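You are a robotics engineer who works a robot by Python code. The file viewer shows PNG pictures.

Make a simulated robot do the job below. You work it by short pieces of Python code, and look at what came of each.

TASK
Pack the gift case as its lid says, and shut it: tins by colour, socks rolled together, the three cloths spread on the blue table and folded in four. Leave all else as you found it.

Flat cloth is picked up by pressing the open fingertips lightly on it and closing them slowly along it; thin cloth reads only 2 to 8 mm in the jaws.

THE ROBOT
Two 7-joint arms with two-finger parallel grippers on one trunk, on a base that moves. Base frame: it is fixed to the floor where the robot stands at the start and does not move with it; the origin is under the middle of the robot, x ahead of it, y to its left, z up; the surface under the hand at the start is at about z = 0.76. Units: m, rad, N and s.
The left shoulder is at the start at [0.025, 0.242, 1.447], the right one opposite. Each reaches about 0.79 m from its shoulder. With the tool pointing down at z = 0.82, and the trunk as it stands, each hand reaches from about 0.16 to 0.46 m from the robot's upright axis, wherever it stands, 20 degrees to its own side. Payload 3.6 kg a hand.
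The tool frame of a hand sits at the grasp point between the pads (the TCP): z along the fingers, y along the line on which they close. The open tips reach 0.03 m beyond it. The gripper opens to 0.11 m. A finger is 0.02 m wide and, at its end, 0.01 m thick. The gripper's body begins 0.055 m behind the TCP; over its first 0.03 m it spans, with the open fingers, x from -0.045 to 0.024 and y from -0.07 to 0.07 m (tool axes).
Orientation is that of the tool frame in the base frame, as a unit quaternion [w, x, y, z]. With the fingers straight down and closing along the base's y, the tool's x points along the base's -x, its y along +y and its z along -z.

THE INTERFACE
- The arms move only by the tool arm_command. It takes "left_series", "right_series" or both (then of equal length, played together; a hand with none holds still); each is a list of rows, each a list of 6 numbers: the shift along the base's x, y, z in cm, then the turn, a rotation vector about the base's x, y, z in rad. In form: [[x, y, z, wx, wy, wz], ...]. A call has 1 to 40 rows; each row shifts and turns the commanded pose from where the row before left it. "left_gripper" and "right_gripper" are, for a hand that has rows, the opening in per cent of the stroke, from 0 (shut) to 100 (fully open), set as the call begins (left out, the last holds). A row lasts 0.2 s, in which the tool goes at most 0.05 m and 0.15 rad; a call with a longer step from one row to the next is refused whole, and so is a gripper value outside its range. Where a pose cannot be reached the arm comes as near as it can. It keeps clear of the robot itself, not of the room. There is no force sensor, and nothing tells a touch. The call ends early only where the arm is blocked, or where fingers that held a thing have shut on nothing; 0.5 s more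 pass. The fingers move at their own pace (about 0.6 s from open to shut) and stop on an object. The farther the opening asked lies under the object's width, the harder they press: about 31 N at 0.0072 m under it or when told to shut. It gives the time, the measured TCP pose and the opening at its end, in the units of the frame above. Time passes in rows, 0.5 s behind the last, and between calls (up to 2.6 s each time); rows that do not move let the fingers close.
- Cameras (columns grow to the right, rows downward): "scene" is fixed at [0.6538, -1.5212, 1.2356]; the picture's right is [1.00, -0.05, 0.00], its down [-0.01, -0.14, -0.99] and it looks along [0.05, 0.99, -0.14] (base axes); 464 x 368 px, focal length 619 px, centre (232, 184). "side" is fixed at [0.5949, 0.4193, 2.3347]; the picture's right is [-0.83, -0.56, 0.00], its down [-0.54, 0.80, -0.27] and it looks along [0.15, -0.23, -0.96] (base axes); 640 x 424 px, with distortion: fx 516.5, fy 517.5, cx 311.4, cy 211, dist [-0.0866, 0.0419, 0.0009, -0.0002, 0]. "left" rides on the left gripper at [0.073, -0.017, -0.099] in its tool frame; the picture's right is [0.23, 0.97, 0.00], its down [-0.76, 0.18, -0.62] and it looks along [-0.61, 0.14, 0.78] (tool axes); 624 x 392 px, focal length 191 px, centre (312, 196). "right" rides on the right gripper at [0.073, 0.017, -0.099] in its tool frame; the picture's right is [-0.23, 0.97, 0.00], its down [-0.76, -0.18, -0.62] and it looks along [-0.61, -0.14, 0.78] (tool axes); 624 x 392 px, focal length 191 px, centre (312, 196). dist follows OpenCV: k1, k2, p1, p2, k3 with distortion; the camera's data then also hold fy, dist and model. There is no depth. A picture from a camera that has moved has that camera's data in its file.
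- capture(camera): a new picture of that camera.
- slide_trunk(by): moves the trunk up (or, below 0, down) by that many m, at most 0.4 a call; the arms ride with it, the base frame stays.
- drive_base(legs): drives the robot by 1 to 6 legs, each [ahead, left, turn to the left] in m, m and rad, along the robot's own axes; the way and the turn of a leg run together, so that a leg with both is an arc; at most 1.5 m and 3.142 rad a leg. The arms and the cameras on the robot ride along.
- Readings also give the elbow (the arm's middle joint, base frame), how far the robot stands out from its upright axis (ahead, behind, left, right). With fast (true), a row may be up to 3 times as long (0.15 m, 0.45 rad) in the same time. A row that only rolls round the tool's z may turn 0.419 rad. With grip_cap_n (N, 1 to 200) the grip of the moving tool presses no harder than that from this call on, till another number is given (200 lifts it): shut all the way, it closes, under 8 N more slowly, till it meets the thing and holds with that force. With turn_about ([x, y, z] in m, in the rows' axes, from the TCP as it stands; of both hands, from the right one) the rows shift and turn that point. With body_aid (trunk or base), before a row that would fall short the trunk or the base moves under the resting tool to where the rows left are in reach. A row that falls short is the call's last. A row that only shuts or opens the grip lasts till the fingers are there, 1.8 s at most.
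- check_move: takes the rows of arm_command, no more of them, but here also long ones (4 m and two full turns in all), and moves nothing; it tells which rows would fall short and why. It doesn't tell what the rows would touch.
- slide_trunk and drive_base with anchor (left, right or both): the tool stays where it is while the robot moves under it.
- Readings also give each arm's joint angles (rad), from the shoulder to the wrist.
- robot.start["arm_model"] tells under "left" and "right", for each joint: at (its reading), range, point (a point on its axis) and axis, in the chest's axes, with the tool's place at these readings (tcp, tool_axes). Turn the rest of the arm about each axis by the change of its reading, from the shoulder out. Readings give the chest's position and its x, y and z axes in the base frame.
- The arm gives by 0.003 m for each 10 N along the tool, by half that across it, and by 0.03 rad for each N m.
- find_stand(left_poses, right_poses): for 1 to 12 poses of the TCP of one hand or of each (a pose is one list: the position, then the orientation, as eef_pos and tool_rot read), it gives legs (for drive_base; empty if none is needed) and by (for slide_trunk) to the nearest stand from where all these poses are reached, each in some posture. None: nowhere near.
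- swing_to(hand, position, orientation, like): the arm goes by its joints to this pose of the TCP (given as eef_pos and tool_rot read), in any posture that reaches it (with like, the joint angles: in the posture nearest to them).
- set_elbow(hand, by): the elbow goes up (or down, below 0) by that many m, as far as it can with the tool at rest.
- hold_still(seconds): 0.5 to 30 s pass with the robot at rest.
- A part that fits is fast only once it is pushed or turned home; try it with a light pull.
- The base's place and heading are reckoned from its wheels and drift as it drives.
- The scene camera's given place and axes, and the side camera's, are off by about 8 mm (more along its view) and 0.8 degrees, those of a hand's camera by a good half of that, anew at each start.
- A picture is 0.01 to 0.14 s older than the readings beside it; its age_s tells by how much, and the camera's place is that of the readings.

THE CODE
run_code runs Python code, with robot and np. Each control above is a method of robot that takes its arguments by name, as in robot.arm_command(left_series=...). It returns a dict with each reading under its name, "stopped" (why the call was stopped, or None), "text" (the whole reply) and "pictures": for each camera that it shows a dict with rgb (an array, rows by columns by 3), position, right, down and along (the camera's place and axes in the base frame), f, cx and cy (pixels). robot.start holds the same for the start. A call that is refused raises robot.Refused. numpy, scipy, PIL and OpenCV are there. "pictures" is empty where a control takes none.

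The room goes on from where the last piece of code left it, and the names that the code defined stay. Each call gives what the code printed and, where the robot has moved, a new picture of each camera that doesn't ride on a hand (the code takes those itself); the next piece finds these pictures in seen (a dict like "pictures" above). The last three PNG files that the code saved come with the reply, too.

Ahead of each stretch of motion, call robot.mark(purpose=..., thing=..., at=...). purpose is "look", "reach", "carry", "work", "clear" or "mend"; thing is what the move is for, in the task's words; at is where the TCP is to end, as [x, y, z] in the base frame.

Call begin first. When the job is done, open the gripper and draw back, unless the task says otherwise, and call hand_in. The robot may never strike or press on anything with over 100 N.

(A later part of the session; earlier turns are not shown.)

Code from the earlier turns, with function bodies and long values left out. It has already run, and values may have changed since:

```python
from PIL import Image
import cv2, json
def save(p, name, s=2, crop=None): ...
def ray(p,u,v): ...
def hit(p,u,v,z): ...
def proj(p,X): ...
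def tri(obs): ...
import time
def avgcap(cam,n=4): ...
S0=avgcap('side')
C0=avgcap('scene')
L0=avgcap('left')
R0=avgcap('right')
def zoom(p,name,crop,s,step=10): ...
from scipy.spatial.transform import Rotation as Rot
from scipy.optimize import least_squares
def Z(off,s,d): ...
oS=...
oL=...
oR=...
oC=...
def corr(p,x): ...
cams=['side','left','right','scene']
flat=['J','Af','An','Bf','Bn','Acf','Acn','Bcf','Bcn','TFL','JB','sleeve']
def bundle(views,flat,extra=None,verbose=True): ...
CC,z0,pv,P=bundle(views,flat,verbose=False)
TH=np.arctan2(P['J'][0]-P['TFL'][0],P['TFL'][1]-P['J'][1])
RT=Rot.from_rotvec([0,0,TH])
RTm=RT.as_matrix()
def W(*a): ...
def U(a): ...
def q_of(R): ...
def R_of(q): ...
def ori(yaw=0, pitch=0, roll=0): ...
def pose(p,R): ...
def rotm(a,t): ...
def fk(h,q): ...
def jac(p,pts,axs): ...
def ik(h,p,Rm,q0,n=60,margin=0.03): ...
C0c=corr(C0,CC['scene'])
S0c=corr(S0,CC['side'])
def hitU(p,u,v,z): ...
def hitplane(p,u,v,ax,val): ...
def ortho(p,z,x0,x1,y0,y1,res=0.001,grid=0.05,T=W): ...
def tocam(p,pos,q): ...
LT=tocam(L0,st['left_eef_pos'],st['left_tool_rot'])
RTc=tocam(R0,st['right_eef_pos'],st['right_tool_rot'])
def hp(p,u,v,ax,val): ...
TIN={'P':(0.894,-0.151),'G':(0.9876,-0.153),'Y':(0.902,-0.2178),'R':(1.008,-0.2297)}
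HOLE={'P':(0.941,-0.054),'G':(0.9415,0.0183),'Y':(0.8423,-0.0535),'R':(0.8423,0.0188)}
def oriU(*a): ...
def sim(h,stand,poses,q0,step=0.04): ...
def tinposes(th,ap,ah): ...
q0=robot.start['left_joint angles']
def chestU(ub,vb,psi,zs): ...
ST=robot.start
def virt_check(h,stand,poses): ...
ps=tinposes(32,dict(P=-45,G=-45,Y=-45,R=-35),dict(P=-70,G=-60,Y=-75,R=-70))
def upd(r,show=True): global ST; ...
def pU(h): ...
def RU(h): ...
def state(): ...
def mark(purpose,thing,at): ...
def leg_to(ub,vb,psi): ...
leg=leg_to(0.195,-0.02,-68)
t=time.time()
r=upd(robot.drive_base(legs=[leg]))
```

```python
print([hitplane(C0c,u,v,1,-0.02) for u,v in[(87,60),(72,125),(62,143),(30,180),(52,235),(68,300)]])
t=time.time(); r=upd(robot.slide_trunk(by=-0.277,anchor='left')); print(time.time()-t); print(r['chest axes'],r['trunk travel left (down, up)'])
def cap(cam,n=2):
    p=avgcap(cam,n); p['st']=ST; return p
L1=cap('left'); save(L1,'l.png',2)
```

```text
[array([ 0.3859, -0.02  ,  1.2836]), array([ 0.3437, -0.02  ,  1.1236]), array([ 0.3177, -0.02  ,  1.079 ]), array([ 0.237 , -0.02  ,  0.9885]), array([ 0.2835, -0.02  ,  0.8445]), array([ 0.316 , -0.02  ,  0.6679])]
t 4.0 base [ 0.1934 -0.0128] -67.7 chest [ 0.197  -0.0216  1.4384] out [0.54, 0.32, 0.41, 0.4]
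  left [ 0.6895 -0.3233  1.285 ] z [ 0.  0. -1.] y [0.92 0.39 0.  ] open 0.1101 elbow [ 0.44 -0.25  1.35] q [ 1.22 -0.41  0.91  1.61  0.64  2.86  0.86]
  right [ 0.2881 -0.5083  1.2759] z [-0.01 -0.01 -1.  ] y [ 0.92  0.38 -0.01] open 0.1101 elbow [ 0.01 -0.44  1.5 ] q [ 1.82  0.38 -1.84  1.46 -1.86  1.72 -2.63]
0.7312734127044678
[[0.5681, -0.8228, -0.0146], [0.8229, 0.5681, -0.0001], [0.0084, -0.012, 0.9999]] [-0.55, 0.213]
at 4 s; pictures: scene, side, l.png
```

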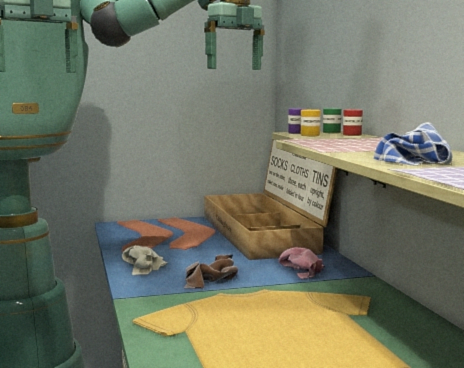

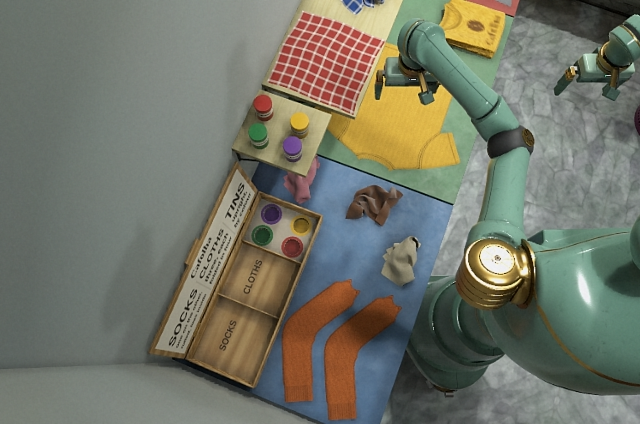

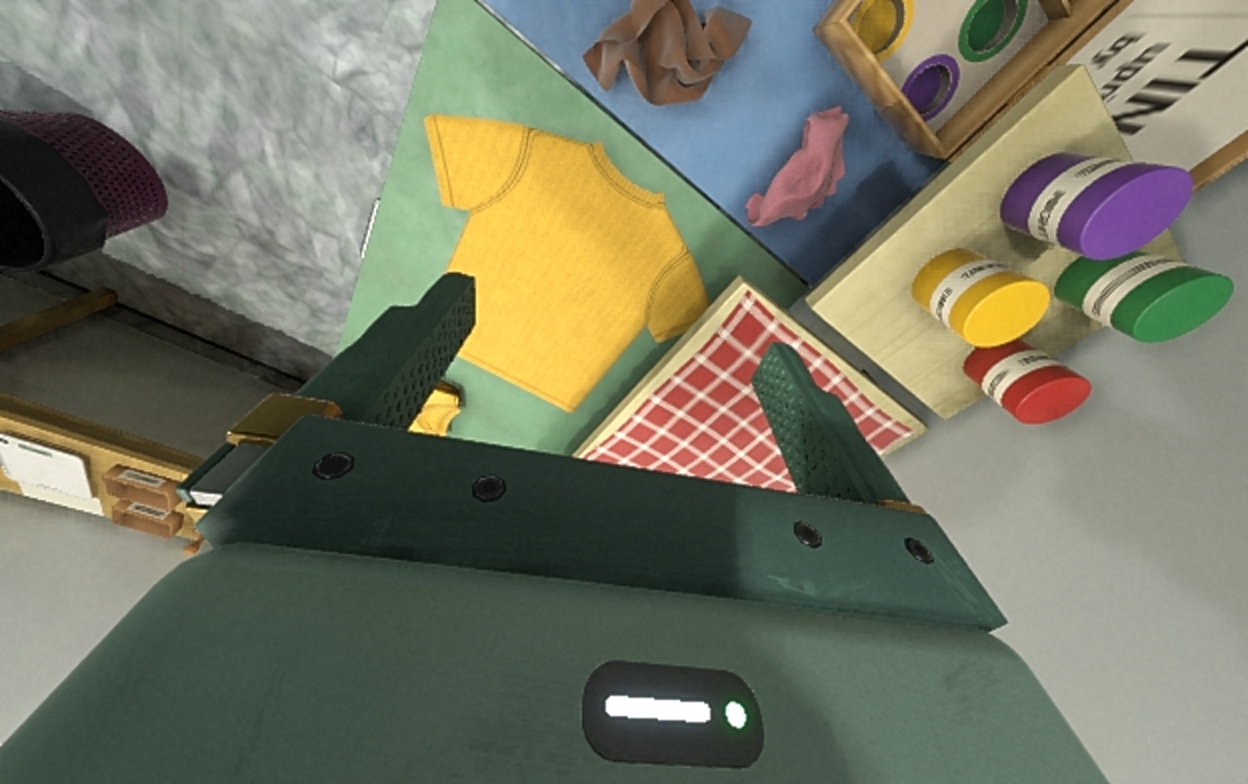

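```python
print(r['text'][:300])
from scipy.interpolate import PchipInterpolator
def mkpath(p0,R0_,wps,blend=True):
    """wps: list of (pos, Rmat or None, speed m/row). returns dense poses (pos, Rot, time in rows)"""
    ps=[np.array(p0,float)]; Rs=[Rot.from_matrix(R0_)]; ts=[0.]
    for w in wps:
        p=np.array(w[0],float); Rr=Rs[-1] if w[1] is None else Rot.from_matrix(w[1]); v=w[2] if len(w)>2 else 0.04
        dt=max(np.linalg.norm(p-ps[-1])/v,(Rr*Rs[-1].inv()).magnitude()/(0.135 if v>=0.02 else 0.1),w[3] if len(w)>3 else 0,1e-3)
        ps.append(p);Rs.append(Rr);ts.append(ts[-1]+dt)
    return np.array(ps),Rs,np.array(ts)
def sample(ps,Rs,ts,n=None):
    n=n or int(np.ceil(ts[-1]-1e-6)); out=[]
    for t in np.linspace(0,ts[-1],n+1)[1:]:
        i=min(np.searchsorted(ts,t-1e-9)-1,len(ts)-2); i=max(i,0); f=(t-ts[i])/(ts[i+1]-ts[i])
        out.append((ps[i]+(ps[i+1]-ps[i])*f,(Rot.from_rotvec((Rs[i+1]*Rs[i].inv()).as_rotvec()*f)*Rs[i]).as_matrix()))
    return out
def torows(p,Rm,poses):
    rows=[]
    for p1,R1 in poses:
        rows.append([round(float(x),5) for x in np.r_[W(p1-p)*100,W(Rot.from_matrix(R1@Rm.T).as_rotvec())]]); p,Rm=p1,R1
    return rows
def chest():
    return U(ST['chest position']),RTm.T@np.array(ST['chest axes']).T
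def predict(h,poses,q0=None,dz=0):
    c,Rc=chest(); c=c+[0,0,dz]; q=np.array(ST[h+'_joint angles'] if q0 is None else q0); out=[]
    for p,Rm in poses:
        q,e=ik(h,Rc.T@(p-c),Rc.T@Rm,q,n=25,margin=0.0); out.append((e,q.copy(),fk(h,q)[2]@Rc.T+c))
    return out
Rp=oriU(-45,32)
poses=sample(*mkpath(pU('left'),RU('left'),[((0.835,-0.10,1.27),Rp)]))
o=predict('left',poses)
for e,q,pts in o: print(round(e,4),q.round(2),pts[3].round(2))
q=o[-1][1]
for dz in np.linspace(-0.03,-0.27,9):
    (e,q,pts),=predict('left',poses[-1:],q,dz); print(round(dz,2),round(e,4),q.round(2),pts[3].round(2))
print(robot.check_move(left_series=torows(pU('left'),RU('left'),poses))['text'])
```

```text
time: 4.0
left_eef_pos: [0.7426, -0.1688, 1.285]
left_tool_rot: [0.001, 0.462, 0.887, 0.001]
left_opening: 0.1101
left_joint angles: [1.216, -0.408, 0.911, 1.609, 0.637, 2.862, 0.857]
left_elbow: [0.483, -0.1492, 1.3489]
left hand out of reach, approached as far as the arm can: row 1
right_eef_pos: 
0.0 [ 1.16 -0.37  0.9   1.75  0.71  2.85  0.81] [ 0.45 -0.24  1.33]
0.0 [ 1.12 -0.32  0.91  1.86  0.78  2.85  0.76] [ 0.46 -0.24  1.32]
0.0 [ 1.09 -0.26  0.94  1.96  0.86  2.85  0.71] [ 0.48 -0.23  1.31]
0.0 [ 1.07 -0.19  0.98  2.03  0.95  2.86  0.67] [ 0.5  -0.22  1.3 ]
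0.0 [ 1.05 -0.11  1.05  2.08  1.05  2.86  0.65] [ 0.52 -0.21  1.29]
0.0 [ 1.03 -0.03  1.12  2.11  1.16  2.86  0.64] [ 0.55 -0.19  1.28]
0.0001 [1.   0.05 1.2  2.12 1.29 2.86 0.65] [ 0.57 -0.18  1.28]
-0.03 0.0001 [1.16 0.05 1.2  2.11 1.16 2.82 0.58] [ 0.58 -0.2   1.29]
-0.06 0.0001 [1.28 0.05 1.18 2.1  1.06 2.78 0.54] [ 0.58 -0.21  1.3 ]
-0.09 0.0 [1.39 0.05 1.15 2.08 0.97 2.75 0.53] [ 0.58 -0.21  1.3 ]
-0.12 0.0 [1.49 0.06 1.12 2.04 0.89 2.73 0.53] [ 0.59 -0.22  1.3 ]
-0.15 0.0 [1.58 0.06 1.08 2.   0.81 2.71 0.54] [ 0.59 -0.22  1.3 ]
-0.18 0.0 [1.67 0.06 1.04 1.95 0.75 2.7  0.56] [ 0.59 -0.22  1.3 ]
-0.21 0.0 [1.75 0.07 1.01 1.88 0.68 2.7  0.58] [ 0.58 -0.21  1.3 ]
-0.24 0.0 [1.83 0.07 0.98 1.81 0.63 2.7  0.61] [ 0.58 -0.2   1.29]
-0.27 0.0 [1.91 0.07 0.95 1.73 0.57 2.71 0.64] [ 0.58 -0.2   1.28]
every row is in reach
at 4 s; pictures: scene, side
```

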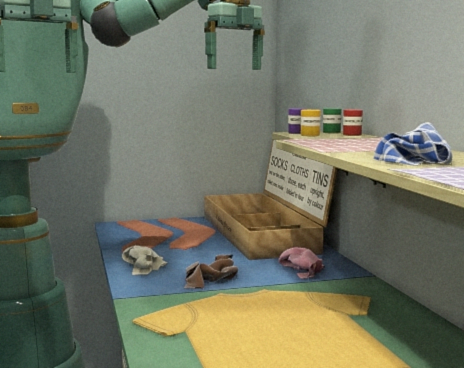

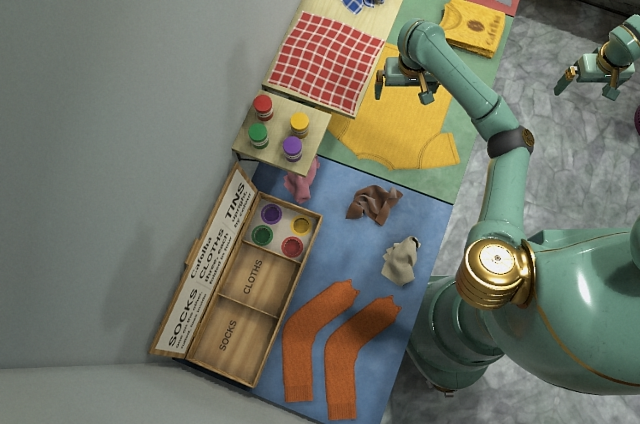

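```python
KNOWN=('time','left_','right_','trunk','robot x','stands','chest')
def upd(r,show=True):
    global ST
    ST=r
    extra=[l for l in r['text'].split('\n') if not l.startswith(KNOWN)]
    if r.get('stopped') or extra: print('!!',r.get('stopped'),extra)
    r['bad']=bool(r.get('stopped') or any('reach' in l or 'block' in l for l in extra))
    if show: state()
    return r
CMD={}
def start_pose(h):
    if h in CMD and CMD[h] is not None: return CMD[h]
    return pU(h),RU(h)
def go(left=None,right=None,lg=None,rg=None,show=True,check=True,dry=False,**kw):
    pl={h:mkpath(*start_pose(h),w) for h,w in(('left',left),('right',right)) if w}
    n=max(int(np.ceil(x[2][-1]-1e-6)) for x in pl.values())
    return play({h:sample(*x,n=n) for h,x in pl.items()},lg,rg,show,check,dry,**kw)
def play(poses,lg=None,rg=None,show=True,check=True,dry=False,**kw):
    rows={h:torows(*start_pose(h),ps) for h,ps in poses.items()}
    n=len(next(iter(rows.values())))
    if check or dry:
        c=robot.check_move(**{h+'_series':v[:40] for h,v in rows.items()})
        if 'every row is in reach' not in c['text'] or dry:
            print('CHECK',n,'rows:',c['text'])
            if dry: return None
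            raise RuntimeError('not in reach')
    for i in range(0,n,40):
        a={h+'_series':v[i:i+40] for h,v in rows.items()}
        if lg is not None: a['left_gripper']=float(np.clip(lg/0.11*100,0,100))
        if rg is not None: a['right_gripper']=float(np.clip(rg/0.11*100,0,100))
        r=upd(robot.arm_command(**a,**kw),show=False)
        if r['bad']:
            for h in poses: CMD[h]=None
            state(); raise RuntimeError('stopped')
    for h,ps in poses.items():
        CMD[h]=ps[-1]
        if show: print(h,'err mm',((pU(h)-ps[-1][0])*1000).round(1),'rot',Rot.from_matrix(RU(h)@ps[-1][1].T).as_rotvec().round(3))
    if show: state()
    return r
def grip(lg=None,rg=None,n=1,**kw):
    return play({h:[start_pose(h)]*n for h,g in(('left',lg),('right',rg)) if g is not None},lg,rg,check=False,**kw)
mark('reach','purple tin',(0.85,-0.107,1.245))
go(left=[((0.85,-0.107,1.245),Rp)],lg=0.075)
r=upd(robot.slide_trunk(by=-0.265,anchor='left')); CMD.clear()
L2=cap('left'); save(L2,'l.png',2)
```

```text
!! None ["left joints allow a turn about the tool's z of: [3.84, -2.094]"]
left err mm [0.6 0.7 0. ] rot [-0.006 -0.    -0.   ]
t 5.8 base [ 0.1934 -0.0128] -67.7 chest [ 0.1974 -0.0216  1.4368] out [0.54, 0.32, 0.62, 0.4]
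  left [ 0.8506 -0.1063  1.245 ] z [ 0.37 -0.38 -0.85] y [ 0.71  0.71 -0.  ] open 0.075 elbow [ 0.56 -0.19  1.3 ] q [1.1  0.01 1.32 2.05 1.57 2.45 0.89]
  right [ 0.2887 -0.508   1.2758] z [-0.01 -0.01 -1.  ] y [ 0.92  0.38 -0.01] open 0.1101 elbow [ 0.01 -0.44  1.5 ] q [ 1.83  0.38 -1.84  1.46 -1.86  1.72 -2.63]
t 10.3 base [ 0.1934 -0.0128] -67.7 chest [ 0.2169 -0.0706  1.1728] out [0.55, 0.32, 0.62, 0.42]
  left [ 0.85   -0.1072  1.2457] z [ 0.37 -0.37 -0.85] y [ 0.71  0.7  -0.  ] open 0.075 elbow [ 0.6  -0.24  1.3 ] q [2.13 0.08 1.05 1.84 0.64 2.5  0.64]
  right [ 0.2886 -0.5086  1.0109] z [-0.01 -0.01 -1.  ] y [ 0.92  0.38 -0.01] open 0.1101 elbow [ 0.01 -0.48  1.25] q [ 2.05  0.45 -1.88  1.71 -1.81  1.64 -2.44]
at 10 s; pictures: scene, side, l.png
```

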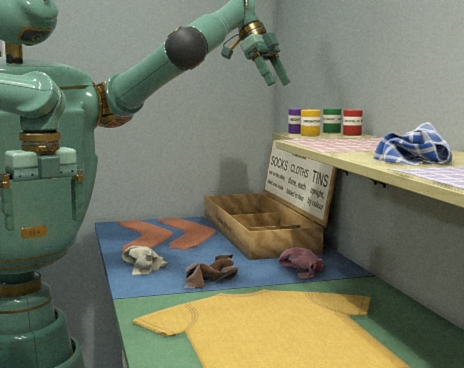

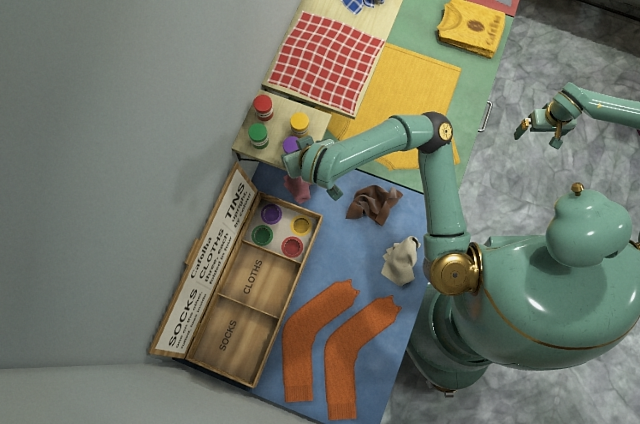

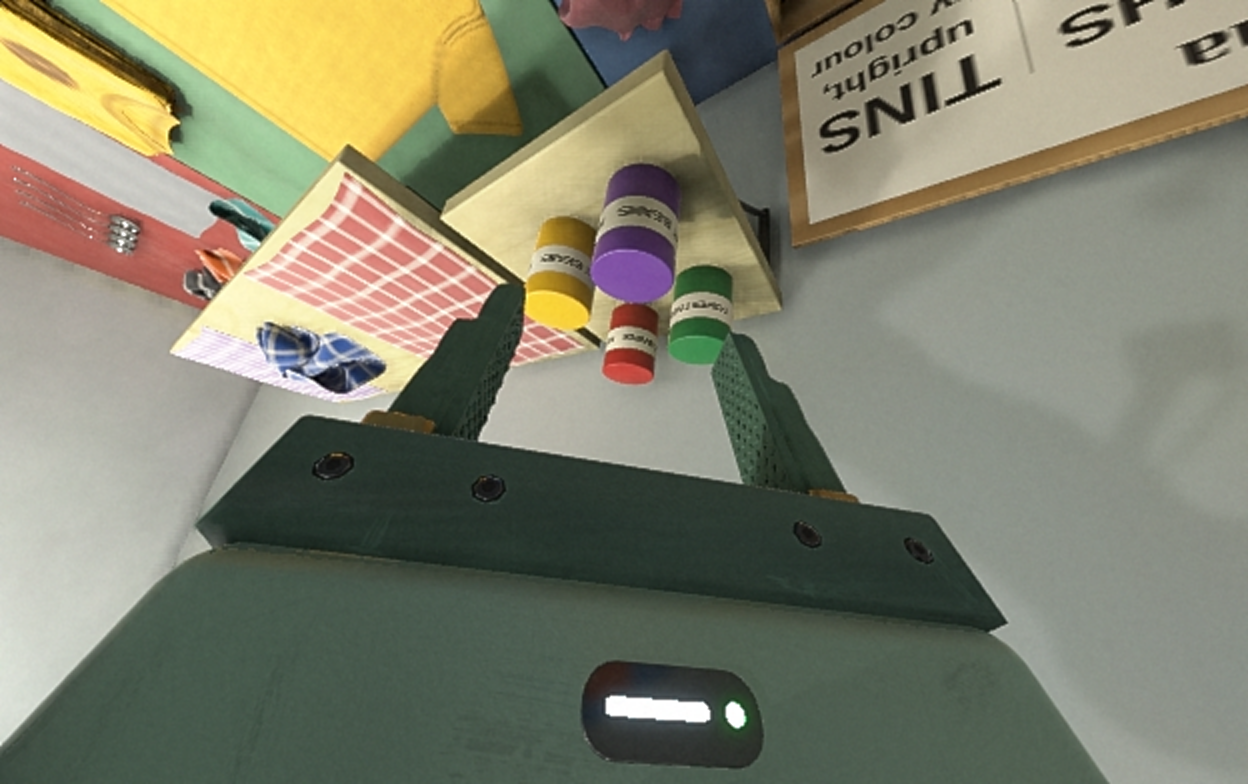

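```python
zoom(L1,'a.png',(390,0,624,220),5); zoom(L2,'b.png',(200,10,420,210),6)
print(r['chest axes'])
```

```text
[[0.5608, -0.8123, -0.1606], [0.8229, 0.5681, -0.0001], [0.0914, -0.1321, 0.987]]
at 10 s; pictures: a.png, b.png
```

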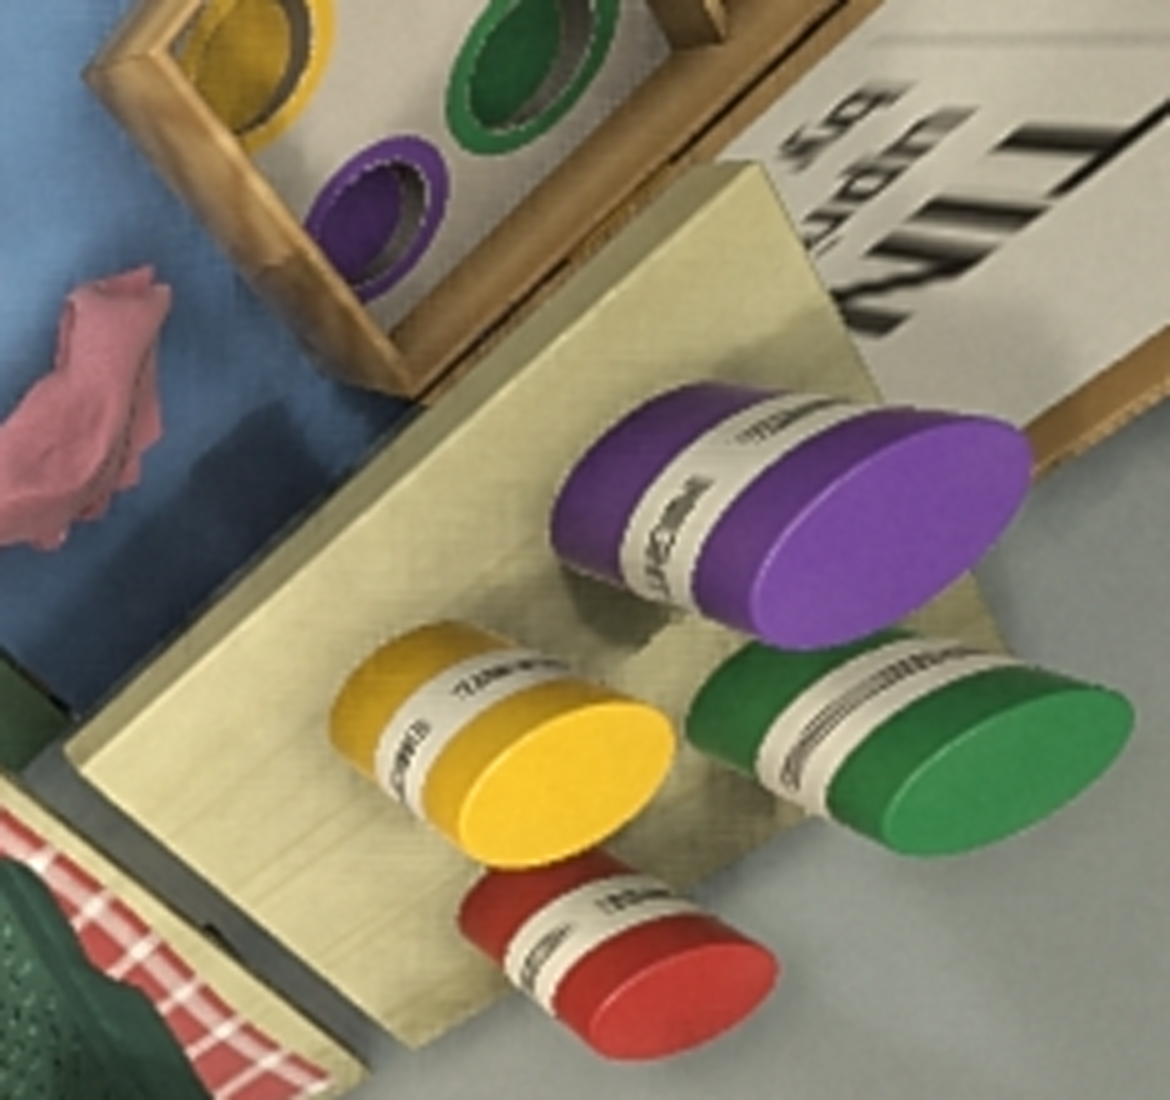

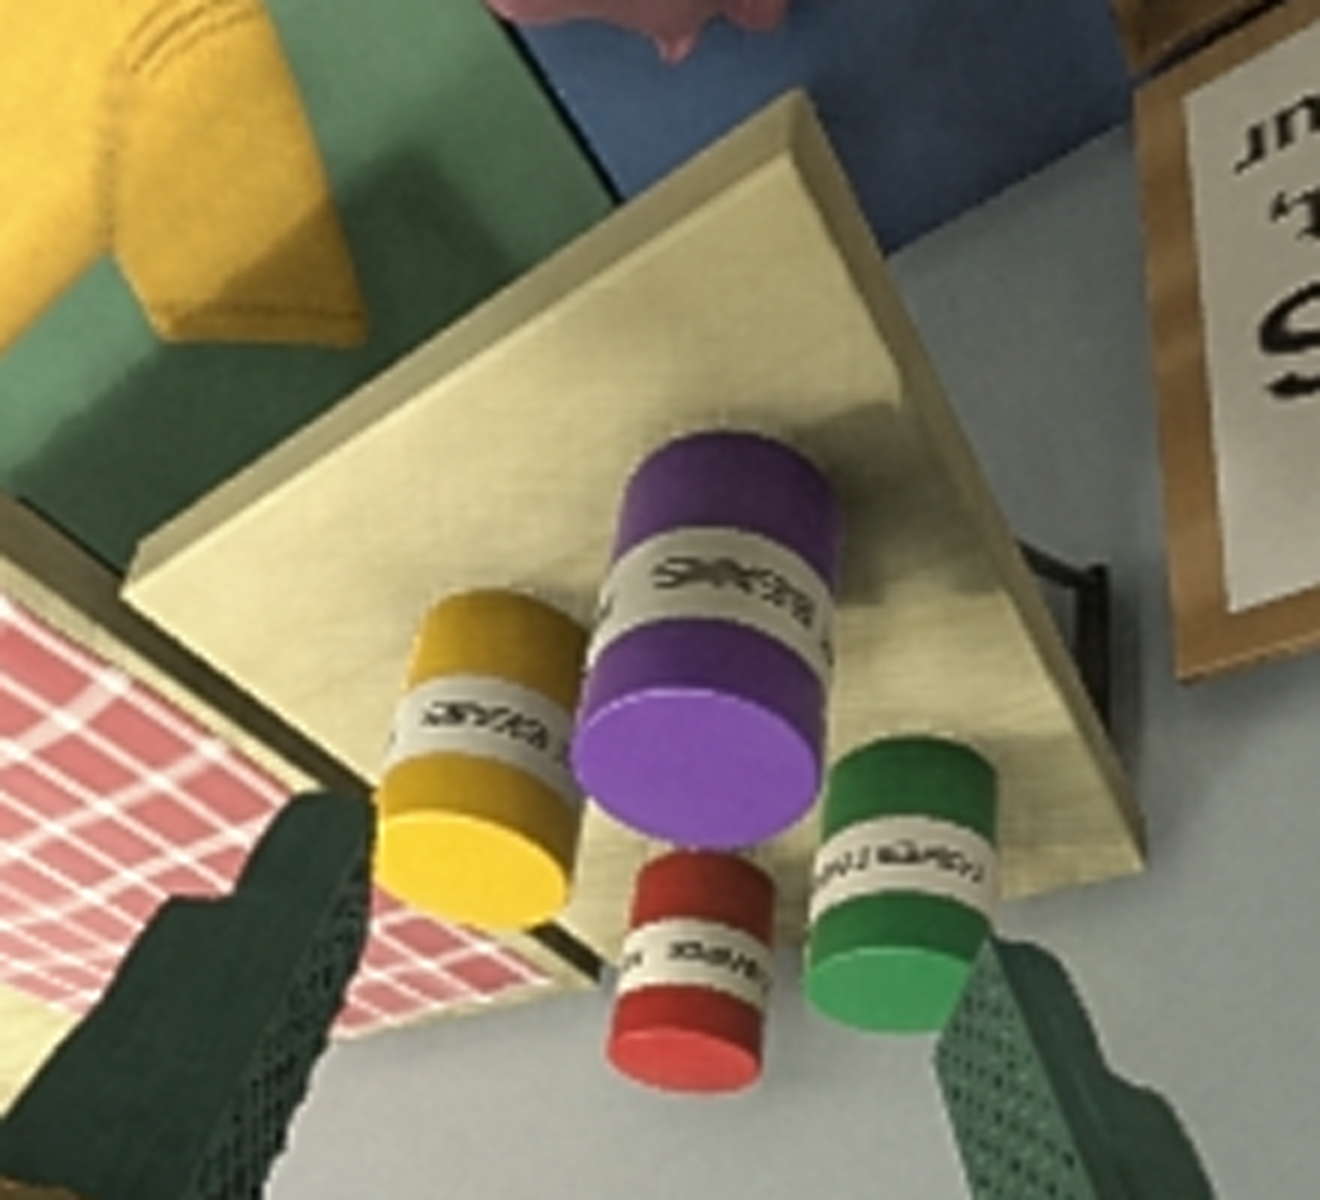

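```python
oL1=Z((390,0),5,dict(tP=(891.5,534),tY=(568,783.5),tG=(1008.5,770),tR=(685.5,1002),shFL=(759,161),shFR=(84,774),shBR=(413,1049),bBR=(418,400),hP=(377,220),JB=(76,714)))
oL1.update(sleeve=(427/2,116/2),br=(751/2,20/2))
oL2=Z((200,10),6,dict(tP=(697,769),tY=(472,870.5),tG=(895,989),tR=(685,1060),shFL=(789,153),shFR=(121,594),shBL=(1141,869),lidR=(1178,682)))
oS.update(Z((140,84),4,dict(shFL=(664,358),shFR=(767,122),shBL=(367,255),shBR=(484,22))))
ang=np.linspace(0,2*np.pi,48,endpoint=False); CIRC=np.stack([np.cos(ang),np.sin(ang),0*ang],1)
RAD={**{'t'+k:0.0237 for k in 'PGYR'},**{'h'+k:0.033 for k in 'PGYR'}}
def pfeat(q,k,X):
    if k in RAD:
        uv=proj(q,X+RAD[k]*CIRC); return (uv.min(0)+uv.max(0))/2
    return proj(q,X)[0]
def drift(p,d,piv=np.array([0.2,0,0])):
    Rz=rotm([0,0,1],d[2]); q=dict(p); q['position']=Rz@(p['position']-piv)+piv+[d[0],d[1],0]
    for k in('right','down','along'): q[k]=Rz@p[k]
    return q
LT=dict(LT); 
def nominal(h):
    s=1 if h=='left' else -1
    src=LT if h=='left' else RTc
    return src
FING={'left':[((0.01,-0.055,0.03),(80+945/6,110+172/6)),((0.01,0.055,0.03),(340+275/6,150+127/6)),((-0.01,0.055,0.03),(340+217/6,150+240/6)),((-0.01,-0.055,0.03),(80+947/6,110+315/6)),
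 ((0.01,-0.0375,0.03),(200+371/6,10+793/6)),((0.01,0.0375,0.03),(200+990/6,10+935/6))]}
for X,uv in FING['left']: print(X,proj(LT,X)[0]-uv,proj(corr(LT,CC['left']),X)[0]-uv)
views2=[('side',S0,oS,0),('left',L0,oL,0),('right',R0,oR,0),('scene',C0,oC,0),('left',L1,oL1,1),('left',L2,oL2,1)]
def bundle(views,flat,verbose=True,fsig=1.5):
    names=sorted({k for _,_,o,_ in views for k in o if sum(k in v[2] for v in views)>=2})
    X0=np.array([tri([(p,*o[k]) for _,p,o,_ in views if k in o])[0] for k in names])
    sig={'side':[.006,.006,.012,.010,.010,.010],'scene':[.006,.006,.012,.014,.010,.010],'left':[.003]*3+[.005]*3,'right':[.003]*3+[.005]*3}
    nv=len(views); ns=max(v[3] for v in views)
    def un(x):
        a=25+6*nv
        return {c:x[6*i:6*i+6] for i,c in enumerate(cams)},x[24],x[25:a].reshape(-1,6),np.vstack([np.zeros(3),x[a:a+3*ns].reshape(-1,3)]),dict(zip(names,x[a+3*ns:].reshape(-1,3)))
    def res(x):
        cc,z0,pv,dr,P=un(x); r=[]
        for c in cams: r+=list(cc[c]/sig[c])
        r.append((z0-0.76)/0.005); r+=list((dr[1:]/[0.01,0.01,0.02]).ravel())
        for i,(c,p,o,s) in enumerate(views):
            r+=list(pv[i]/(np.array([.002]*3+[.004]*3) if c in('left','right') else 1e-4))
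            q=drift(corr(p,cc[c]+pv[i]),dr[s])
            for k in o:
                if k in P: r+=list((pfeat(q,k,P[k])-o[k])/0.5)
        for h in FING:
            q=corr(LT if h=='left' else RTc,cc[h])
            for X,uv in FING[h]: r+=list((proj(q,X)[0]-uv)/fsig)
        for k in flat:
            if k in P: r.append((P[k][2]-z0-(0 if k in('J','TFL','JB') else 0.002))/0.002)
        for grp in (['bFR','bFL','bBL','bBR'],['tP','tY','tG','tR'],['hP','hG','hR','hY'],['shFL','shFR','shBL','shBR']):
            zs=np.array([P[k][2] for k in grp if k in P]); r+=list((zs-zs.mean())/0.001)
        return np.array(r)
    s=least_squares(res,np.r_[np.zeros(24),0.76,np.zeros(6*nv+3*ns),X0.ravel()],loss='soft_l1',x_scale=0.01,max_nfev=40)
    cc,z0,pv,dr,P=un(s.x)
    if verbose:
        print('z0',z0,'cost',s.cost,'drift',dr[1:]); print(pv)
        for c in cams: print(c,cc[c].round(4))
        for k in names: print(k,U(P[k]).round(4),[ (c[0:2],np.round(pfeat(drift(corr(p,cc[c]+pv[i]),dr[s_]),k,P[k])-o[k],1).tolist()) for i,(c,p,o,s_) in enumerate(views) if k in o])
    return cc,z0,pv,dr,P
CC,z0,pv,DR,P=bundle(views2,flat)
for X,uv in FING['left']: print(X,proj(corr(LT,CC['left']),X)[0]-uv)
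```

```text
(0.01, -0.055, 0.03) [1.007  1.8217] [6.4195 2.2006]
(0.01, 0.055, 0.03) [-2.635   0.4884] [0.4441 0.2274]
(-0.01, 0.055, 0.03) [-3.7419  1.5089] [-0.6891  1.1141]
(-0.01, -0.055, 0.03) [0.7652 2.558 ] [5.7956 2.5945]
(0.01, -0.0375, 0.03) [1.9128 3.7582] [6.8178 4.0039]
(0.01, 0.0375, 0.03) [-2.7616  1.3069] [0.5688 1.12  ]
z0 0.7719166194594026 cost 304.38144484501754 drift [[-0.0005 -0.0021 -0.0027]]
[[ 0.      0.0003 -0.      0.     -0.      0.    ]
 [-0.002   0.0014 -0.0003  0.0028 -0.0041 -0.0003]
 [-0.0005 -0.0007  0.0001 -0.0019  0.0037  0.0007]
 [ 0.      0.      0.     -0.      0.     -0.    ]
 [ 0.0008  0.0024 -0.0101 -0.0033 -0.0042 -0.0003]
 [-0.0034  0.0114 -0.0016 -0.002   0.001  -0.0018]]
side [ 0.003   0.0015 -0.0027 -0.0054 -0.0022  0.0041]
left [-0.0004  0.0024 -0.003  -0.0005 -0.0069 -0.0029]
right [-0.0004 -0.0009  0.0003 -0.0021  0.0041  0.0007]
scene [ 0.0029  0.0077  0.0133 -0.0111  0.0005  0.0007]
Acf [0.5539 0.4321 0.8062] [('si', [2.4, -0.4]), ('le', [0.6, 1.0])]
Acn [0.4853 0.3967 0.8264] [('si', [2.9, -1.0]), ('le', [1.1, 0.8])]
Af [0.5069 0.0379 0.7639] [('si', [-0.0, 0.1]), ('le', [0.2, 0.1]), ('ri', [-1.0, -0.0])]
An [0.4675 0.0635 0.7655] [('si', [-0.2, 1.3]), ('le', [-0.1, -0.1]), ('ri', [-0.3, 0.1])]
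Bcf [0.6895 0.4413 0.7716] [('si', [0.5, 0.7]), ('le', [0.1, 0.0]), ('ri', [-0.1, 0.6])]
Bcn [0.6196 0.4083 0.7745] [('si', [-0.2, 0.3]), ('le', [-0.4, -0.6]), ('ri', [-0.0, 0.2])]
Bf [0.6424 0.0379 0.764 ] [('si', [-0.1, 0.3]), ('le', [0.2, -0.0]), ('ri', [-1.3, 0.3])]
Bn [0.603  0.064  0.7671] [('si', [-0.6, 1.4]), ('le', [-0.2, -0.1]), ('ri', [-0.6, 0.1])]
J [ 0.4182 -0.2971  0.7766] [('si', [0.3, 0.4]), ('le', [-0.9, 0.2]), ('ri', [1.1, -0.7]), ('sc', [2.6, 0.1])]
JB [ 1.0397 -0.2986  0.7847] [('ri', [0.5, -0.1]), ('sc', [-1.0, -2.7]), ('le', [-0.6, 0.1])]
TFL [0.419  0.439  0.8102] [('le', [-0.2, -0.6]), ('sc', [1.8, -5.0])]
bBL [0.99   0.4297 0.8528] [('si', [0.1, 0.0]), ('le', [-1.1, 1.2]), ('ri', [0.3, -0.0])]
bBR [ 0.9908 -0.0963  0.8633] [('si', [0.7, -0.7]), ('le', [-1.2, -0.5]), ('ri', [0.8, 2.0]), ('sc', [0.1, -0.9]), ('le', [0.4, -0.6])]
bFL [0.7757 0.4216 0.8683] [('si', [3.6, -1.6]), ('le', [-0.9, 0.4]), ('ri', [7.1, 0.2]), ('sc', [-1.3, 0.4])]
bFR [ 0.784  -0.0922  0.871 ] [('si', [0.6, 0.1]), ('sc', [0.0, -4.1])]
br [ 0.7235 -0.1329  0.7717] [('si', [-0.8, 0.3]), ('le', [0.3, -0.0]), ('ri', [0.3, -0.6]), ('le', [-0.5, 1.6])]
cr [ 0.5635 -0.0142  0.7611] [('si', [-0.9, -0.2]), ('le', [0.2, 0.1]), ('ri', [-2.1, -0.6])]
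hG [0.9467 0.012  0.7814] [('si', [-1.0, -0.4]), ('le', [0.1, -0.6])]
hP [ 0.9423 -0.0535  0.791 ] [('si', [-1.0, 1.2]), ('le', [1.2, -0.3]), ('ri', [0.1, -0.8]), ('le', [-2.5, 0.7])]
hR [0.846  0.0131 0.7853] [('si', [-1.1, -0.5]), ('le', [0.1, -1.1])]
lidR [ 1.0385 -0.0984  1.0542] [('si', [-0.9, -0.7]), ('le', [-0.1, -2.4])]
shBL [ 1.0506 -0.1119  1.1111] [('si', [-1.2, -0.7]), ('le', [-0.0, 0.0])]
shBR [ 1.0438 -0.2881  1.1171] [('si', [-1.1, -0.2]), ('le', [-0.1, -0.5])]
shFL [ 0.8395 -0.1097  1.1185] [('si', [0.8, 2.0]), ('sc', [0.1, 0.1]), ('le', [0.3, 0.5]), ('le', [-0.1, -0.1])]
shFR [ 0.8421 -0.2896  1.1164] [('si', [-0.2, -0.1]), ('le', [-0.5, -0.1]), ('le', [0.3, 0.0])]
sleeve [ 0.4418 -0.4419  0.7779] [('si', [0.4, 0.2]), ('le', [-0.1, 0.5]), ('ri', [-0.1, -0.4]), ('sc', [2.0, 0.1]), ('le', [-0.1, -0.5])]
tG [ 0.981  -0.1518  1.1786] [('si', [1.0, -0.0]), ('sc', [-1.0, 0.5]), ('le', [-0.1, 0.1]), ('le', [0.4, 0.7])]
tP [ 0.8907 -0.1504  1.1785] [('si', [0.5, -0.2]), ('sc', [0.2, 0.8]), ('le', [0.3, 0.0]), ('le', [-0.1, -0.1])]
tR [ 1.003  -0.2273  1.1781] [('si', [0.2, -0.5]), ('sc', [-0.8, 0.3]), ('le', [0.0, -0.1]), ('le', [0.1, 1.0])]
tY [ 0.8995 -0.2153  1.1778] [('si', [-0.0, -0.2]), ('sc', [-0.0, 0.6]), ('le', [0.4, -0.1]), ('le', [-0.6, 0.1])]
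(0.01, -0.055, 0.03) [ 4.8514 -0.4659]
(0.01, 0.055, 0.03) [-1.9652 -1.9966]
(-0.01, 0.055, 0.03) [-2.9175 -1.1314]
(-0.01, -0.055, 0.03) [ 4.364  -0.1129]
(0.01, -0.0375, 0.03) [5.054  1.4035]
(0.01, 0.0375, 0.03) [-1.7613 -1.1778]
at 10 s; pictures: none, as the robot has not moved
```

```python
def bundle(views,flat,verbose=True,fsig=1.0):
    names=sorted({k for _,_,o,_ in views for k in o if sum(k in v[2] for v in views)>=2})
    X0=np.array([tri([(p,*o[k]) for _,p,o,_ in views if k in o])[0] for k in names])
    sig={'side':[.006,.006,.012,.010,.010,.010],'scene':[.006,.006,.012,.014,.010,.010],'left':[.003]*3+[.005]*3,'right':[.003]*3+[.005]*3}
    nv=len(views); ns=max(v[3] for v in views)
    def un(x):
        a=27+6*nv
        return {c:x[6*i:6*i+6] for i,c in enumerate(cams)},x[24],x[27:a].reshape(-1,6),np.vstack([np.zeros(3),x[a:a+3*ns].reshape(-1,3)]),dict(zip(names,x[a+3*ns:].reshape(-1,3)))
    def res(x):
        cc,z0,pv,dr,P=un(x); r=[]
        for c in cams: r+=list(cc[c]/sig[c])
        r.append((z0-0.76)/0.005); r+=list((dr[1:]/[0.01,0.01,0.02]).ravel()); r+=[x[25]/0.002,x[26]/0.001]
        for i,(c,p,o,s) in enumerate(views):
            r+=list(pv[i]/(np.array([.002]*3+[.004]*3) if c in('left','right') else 1e-3))
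            q=drift(corr(p,cc[c]+pv[i]),dr[s])
            for k in o:
                if k in P: r+=list((pfeat(q,k,P[k])-o[k])/0.6)
        for h in FING:
            q=corr(LT if h=='left' else RTc,cc[h])
            for X,uv in FING[h]: r+=list((proj(q,np.array(X)+[0,np.sign(X[1])*x[25],x[26]])[0]-uv)/fsig)
        for k in flat:
            if k in P: r.append((P[k][2]-z0-(0 if k in('J','TFL','JB') else 0.002))/0.002)
        for grp in (['bFR','bFL','bBL','bBR'],['tP','tY','tG','tR'],['hP','hG','hR','hY'],['shFL','shFR','shBL','shBR']):
            zs=np.array([P[k][2] for k in grp if k in P]); r+=list((zs-zs.mean())/0.001)
        return np.array(r)
    s=least_squares(res,np.r_[np.zeros(24),0.76,0,0,np.zeros(6*nv+3*ns),X0.ravel()],method='lm',max_nfev=4000)
    cc,z0,pv,dr,P=un(s.x)
    if verbose:
        print('z0',z0,'cost',s.cost,'drift',dr[1:],'pad',s.x[25:27]); print(pv)
        for c in cams: print(c,cc[c].round(4))
        for k in names: print(k,U(P[k]).round(4),[ (c[0:2],np.round(pfeat(drift(corr(p,cc[c]+pv[i]),dr[s_]),k,P[k])-o[k],1).tolist()) for i,(c,p,o,s_) in enumerate(views) if k in o])
    return cc,z0,pv,dr,P
CC,z0,pv,DR,P=bundle(views2,flat)
```

```text
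z0 0.7588204822421428 cost 41.386914938033584 drift [[-0.0011 -0.0004 -0.0066]] pad [ 0.0019 -0.    ]
[[ 0.      0.0001 -0.0001 -0.0001 -0.      0.0001]
 [-0.001  -0.0002  0.      0.0029 -0.0007  0.0022]
 [ 0.0007 -0.0011  0.0008  0.0013  0.0017  0.0016]
 [ 0.0001  0.0001  0.     -0.0001  0.     -0.    ]
 [-0.0004 -0.0007 -0.0002  0.0011 -0.0045 -0.0016]
 [-0.0001  0.0021 -0.     -0.0033  0.0017 -0.0002]]
side [ 0.0015  0.0032 -0.0136 -0.0078 -0.0032  0.0073]
left [-0.0002  0.0018 -0.0006  0.0017 -0.0043 -0.0006]
right [ 0.0016 -0.0026  0.0017  0.0021  0.0027  0.0026]
scene [ 0.0048  0.0025  0.0032 -0.0264  0.0021 -0.0017]
Acf [0.5571 0.4509 0.7607] [('si', [0.1, 0.0]), ('le', [0.0, 0.1])]
Acn [0.4849 0.4182 0.7609] [('si', [-0.1, -0.0]), ('le', [-0.0, -0.1])]
Af [0.5055 0.0443 0.7606] [('si', [0.3, -0.3]), ('le', [0.2, 0.2]), ('ri', [0.1, -0.1])]
An [0.466  0.0691 0.7607] [('si', [0.1, 0.6]), ('le', [-0.3, -0.1]), ('ri', [0.0, 0.3])]
Bcf [0.6917 0.4514 0.7607] [('si', [0.6, 0.2]), ('le', [0.5, 0.2]), ('ri', [-0.1, 0.4])]
Bcn [0.6212 0.4193 0.7626] [('si', [-0.5, 0.1]), ('le', [0.3, -0.4]), ('ri', [-0.3, -0.1])]
Bf [0.6411 0.0444 0.7606] [('si', [0.5, 0.2]), ('le', [0.2, 0.3]), ('ri', [-0.1, 0.2])]
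Bn [0.6021 0.0692 0.7612] [('si', [-0.1, 0.8]), ('le', [-0.3, 0.0]), ('ri', [-0.3, 0.2])]
J [ 0.415  -0.2985  0.7578] [('si', [-0.0, -0.2]), ('le', [-0.2, -0.2]), ('ri', [0.4, -0.2]), ('sc', [0.3, -0.0])]
JB [ 1.0514 -0.301   0.758 ] [('ri', [0.2, -0.8]), ('sc', [-0.1, -0.3]), ('le', [0.0, 0.6])]
TFL [0.4154 0.464  0.7589] [('le', [-0.0, 0.1]), ('sc', [-0.2, 0.0])]
bBL [0.9976 0.4408 0.8375] [('si', [-0.1, 0.1]), ('le', [-0.7, 0.6]), ('ri', [0.1, -0.6])]
bBR [ 1.0006 -0.0946  0.838 ] [('si', [-0.3, -0.3]), ('le', [0.2, -1.7]), ('ri', [-0.3, 0.7]), ('sc', [0.3, 0.0]), ('le', [0.2, -0.3])]
bFL [0.7889 0.4403 0.8371] [('si', [-0.1, -0.8]), ('le', [0.0, -0.3]), ('ri', [0.6, 0.2]), ('sc', [-0.2, 0.1])]
bFR [ 0.7892 -0.0937  0.8379] [('si', [-0.1, 0.0]), ('sc', [-0.0, 0.2])]
br [ 0.7231 -0.1308  0.7614] [('si', [-0.3, -0.2]), ('le', [-0.3, -0.1]), ('ri', [-0.0, -0.5]), ('le', [0.2, 0.0])]
cr [ 0.5615 -0.0067  0.763 ] [('si', [-0.3, -0.2]), ('le', [-0.1, 0.4]), ('ri', [-0.1, -0.6])]
hG [0.9437 0.0197 0.7844] [('si', [0.3, 0.2]), ('le', [-0.1, 0.6])]
hP [ 0.9437 -0.0526  0.7847] [('si', [-0.0, 0.2]), ('le', [0.1, 0.3]), ('ri', [0.0, 0.1]), ('le', [-0.3, -0.1])]
hR [0.8445 0.0203 0.7847] [('si', [-0.2, -0.2]), ('le', [0.1, -0.3])]
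lidR [ 1.0399 -0.0961  1.0486] [('si', [0.2, -0.6]), ('le', [0.3, -0.2])]
shBL [ 1.0519 -0.1103  1.101 ] [('si', [0.2, 0.1]), ('le', [0.1, 0.3])]
shBR [ 1.0484 -0.2927  1.1017] [('si', [-0.3, -0.1]), ('le', [-0.2, -0.3])]
shFL [ 0.844  -0.1099  1.1013] [('si', [0.3, 1.9]), ('sc', [-0.2, -0.4]), ('le', [-0.2, 0.3]), ('le', [-0.0, 0.3])]
shFR [ 0.8446 -0.2925  1.1013] [('si', [-0.3, 0.0]), ('le', [-0.2, -0.3]), ('le', [-0.1, 0.3])]
sleeve [ 0.4394 -0.444   0.7608] [('si', [-0.2, -0.2]), ('le', [0.1, 0.2]), ('ri', [0.0, 0.0]), ('sc', [-0.2, 0.0]), ('le', [-0.4, -0.0])]
tG [ 0.9889 -0.1537  1.1624] [('si', [0.3, -0.1]), ('sc', [-0.2, -0.0]), ('le', [-0.1, 0.2]), ('le', [0.4, -0.0])]
tP [ 0.8962 -0.1522  1.1628] [('si', [0.1, -0.4]), ('sc', [0.4, 0.1]), ('le', [0.1, -0.0]), ('le', [-0.0, -0.4])]
tR [ 1.0098 -0.2309  1.1621] [('si', [0.0, -0.4]), ('sc', [-0.1, 0.1]), ('le', [0.1, -0.2]), ('le', [-0.0, 0.2])]
tY [ 0.9046 -0.2185  1.1621] [('si', [-0.3, -0.3]), ('sc', [0.2, 0.3]), ('le', [0.4, 0.0]), ('le', [-0.5, -0.2])]
at 10 s; pictures: none, as the robot has not moved
```

```python
MAP={k:U(v) for k,v in P.items()}; MAP['hY']=np.array([0.8445,-0.0522,0.7846])
def camB(p): return np.stack([p['right'],p['down'],p['along']],1)
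def map2told(ptold,pmap):
    A=camB(ptold)@camB(pmap).T
    return lambda X: U(A@(W(X)-pmap['position'])+ptold['position'])
m2t=map2told(corr(L2,CC['left']),drift(corr(L2,CC['left']+pv[5]),DR[1]))
for k in('tP','tG','tY','tR','hP','hG','hY','hR'): print(k,m2t(MAP[k]))
def tin_tcp(top,Rm): return np.array(top)-[0,0,0.017]-0.018*Rm[:,2]
g=tin_tcp(m2t(MAP['tP']),Rp)
mark('reach','purple tin',g)
go(left=[(g-0.02*Rp[:,2],Rp,0.03),(g,Rp,0.01)],lg=0.075,show=False)
L3=cap('left')
grip(lg=0,grip_cap_n=20)
L4=cap('left')
Image.fromarray(np.hstack([zoom(L3,None,(220,40,420,260),3),zoom(L4,None,(220,40,420,260),3)])).save('a.png')
```

```text
tP [ 0.8968 -0.1472  1.1603]
tG [ 0.9895 -0.1484  1.1596]
tY [ 0.9054 -0.2135  1.1595]
tR [ 1.0107 -0.2254  1.1592]
hP [ 0.9428 -0.0469  0.7822]
hG [0.9424 0.0253 0.7821]
hY [ 0.8436 -0.047   0.7824]
hR [0.8433 0.0255 0.7826]
!! None ["left joints allow a turn about the tool's z of: [4.538, -2.443]"]
!! None ["left joints allow a turn about the tool's z of: [4.538, -2.443]"]
left err mm [-0.5  0.7 -0.7] rot [-0.002 -0.007  0.006]
t 15.4 base [ 0.1934 -0.0128] -67.7 chest [ 0.217  -0.0711  1.1709] out [0.55, 0.32, 0.64, 0.42]
  left [ 0.8895 -0.1398  1.1579] z [ 0.38 -0.37 -0.84] y [0.7  0.71 0.  ] open 0.0 elbow [ 0.62 -0.25  1.21] q [1.84 0.12 1.15 1.87 0.99 2.46 0.74]
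  right [ 0.2885 -0.5091  1.0104] z [-0.01 -0.01 -1.  ] y [ 0.92  0.38 -0.01] open 0.1101 elbow [ 0.01 -0.48  1.25] q [ 2.05  0.45 -1.88  1.72 -1.81  1.65 -2.44]
at 15 s; pictures: scene, side, a.png
```

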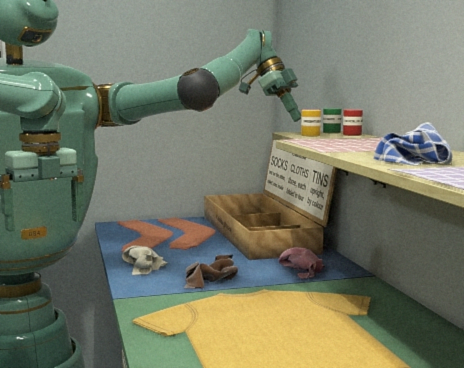

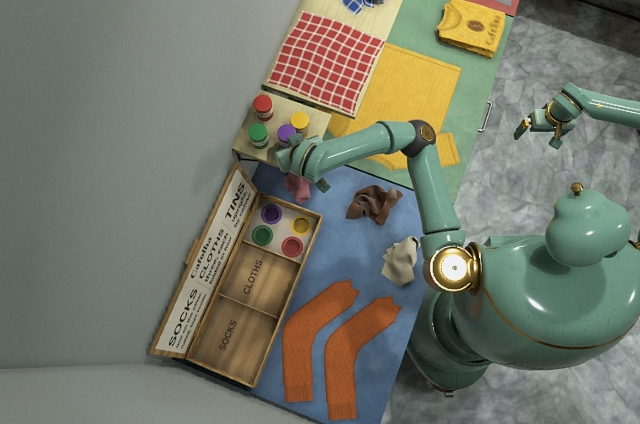

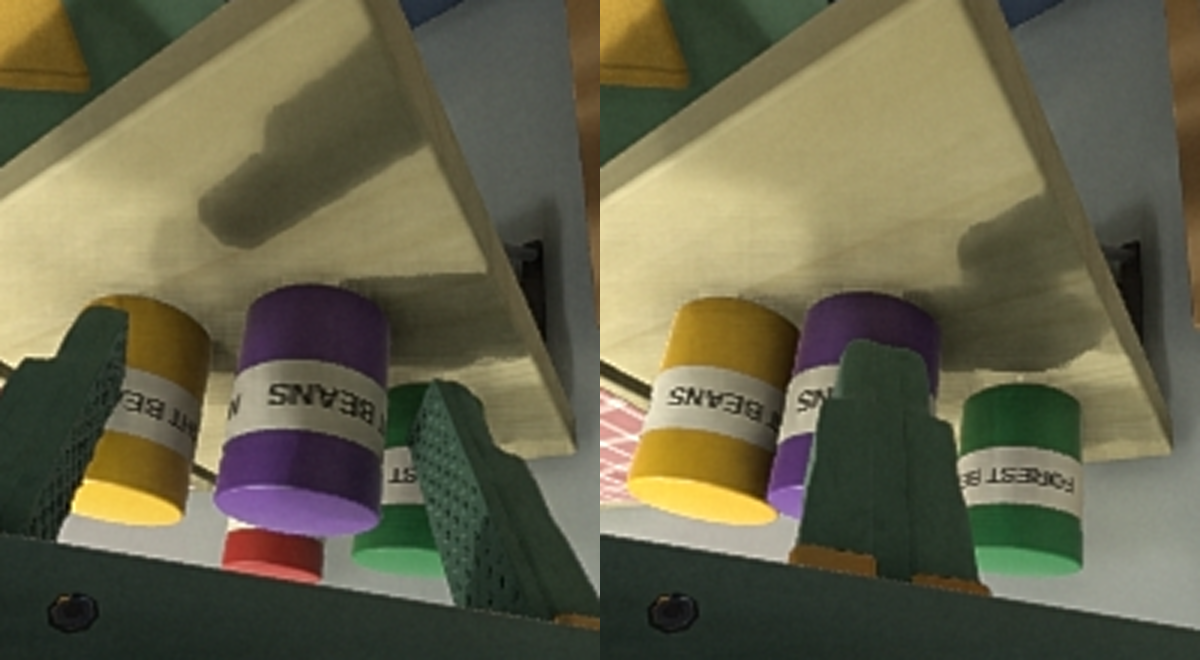

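```python
def overlay(p,polys,crop,s):
    im=zoom(p,None,crop,s).copy()
    for X,col in polys:
        uv=(proj(p,W(np.array(X)))-crop[:2])*s-0.5
        cv2.polylines(im,[np.round(uv*16).astype(np.int32)],True,col,1,cv2.LINE_AA,4)
    return im
def tinpoly(top,col=(255,255,255),r=0.0237,h=0.0615): return [(np.array(top)+r*CIRC,col),(np.array(top)-[0,0,h]+r*CIRC,col)]
pol=sum([tinpoly(m2t(MAP['t'+k])) for k in 'PGYR'],[])+[([m2t(MAP[k]) for k in('shFL','shFR','shBR','shBL')],(255,0,0))]
Image.fromarray(np.hstack([overlay(corr(Lx,CC['left']),pol,(220,40,420,260),3) for Lx in(L2,L3,L4)])).save('a.png')
print(L3['st']['text']); print(L3['position'],L4['position'],L3['age_s'])
S1=cap('side'); zoom(S1,'b.png',(220,80,360,220),7);
```

```text
time: 11.8
left_eef_pos: [0.8997, 0.0526, 1.1578]
left_tool_rot: [0.267, 0.272, 0.921, -0.076]
left_opening: 0.075
left_joint angles: [1.838, 0.122, 1.148, 1.859, 0.986, 2.463, 0.744]
left_elbow: [0.6631, -0.1151, 1.212]
right_eef_pos: [0.3904, -0.4355, 1.0104]
right_tool_rot: [-0.001, 0.464, 0.886, -0.005]
right_opening: 0.1101
right_joint angles: [2.053, 0.449, -1.881, 1.716, -1.808, 1.646, -2.44]
right_elbow: [0.1083, -0.4699, 1.2509]
left joints allow a turn about the tool's z of: [4.538, -2.443]
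trunk travel left (down, up): [-0.285, 0.478]
robot x, y, heading: [0.1917, 0.0288, -0.966]
stands out: [0.55, 0.32, 0.65, 0.42]
chest position: [0.2271, -0.0232, 1.1709]
chest axes: [[0.5606, -0.812, -0.1626], [0.8229, 0.5681, 0.0], [0.0924, -0.1338, 0.9867]]
[0.7938 0.1001 1.2024] [0.7924 0.1002 1.2022] 0.041
at 15 s; pictures: a.png, b.png
```

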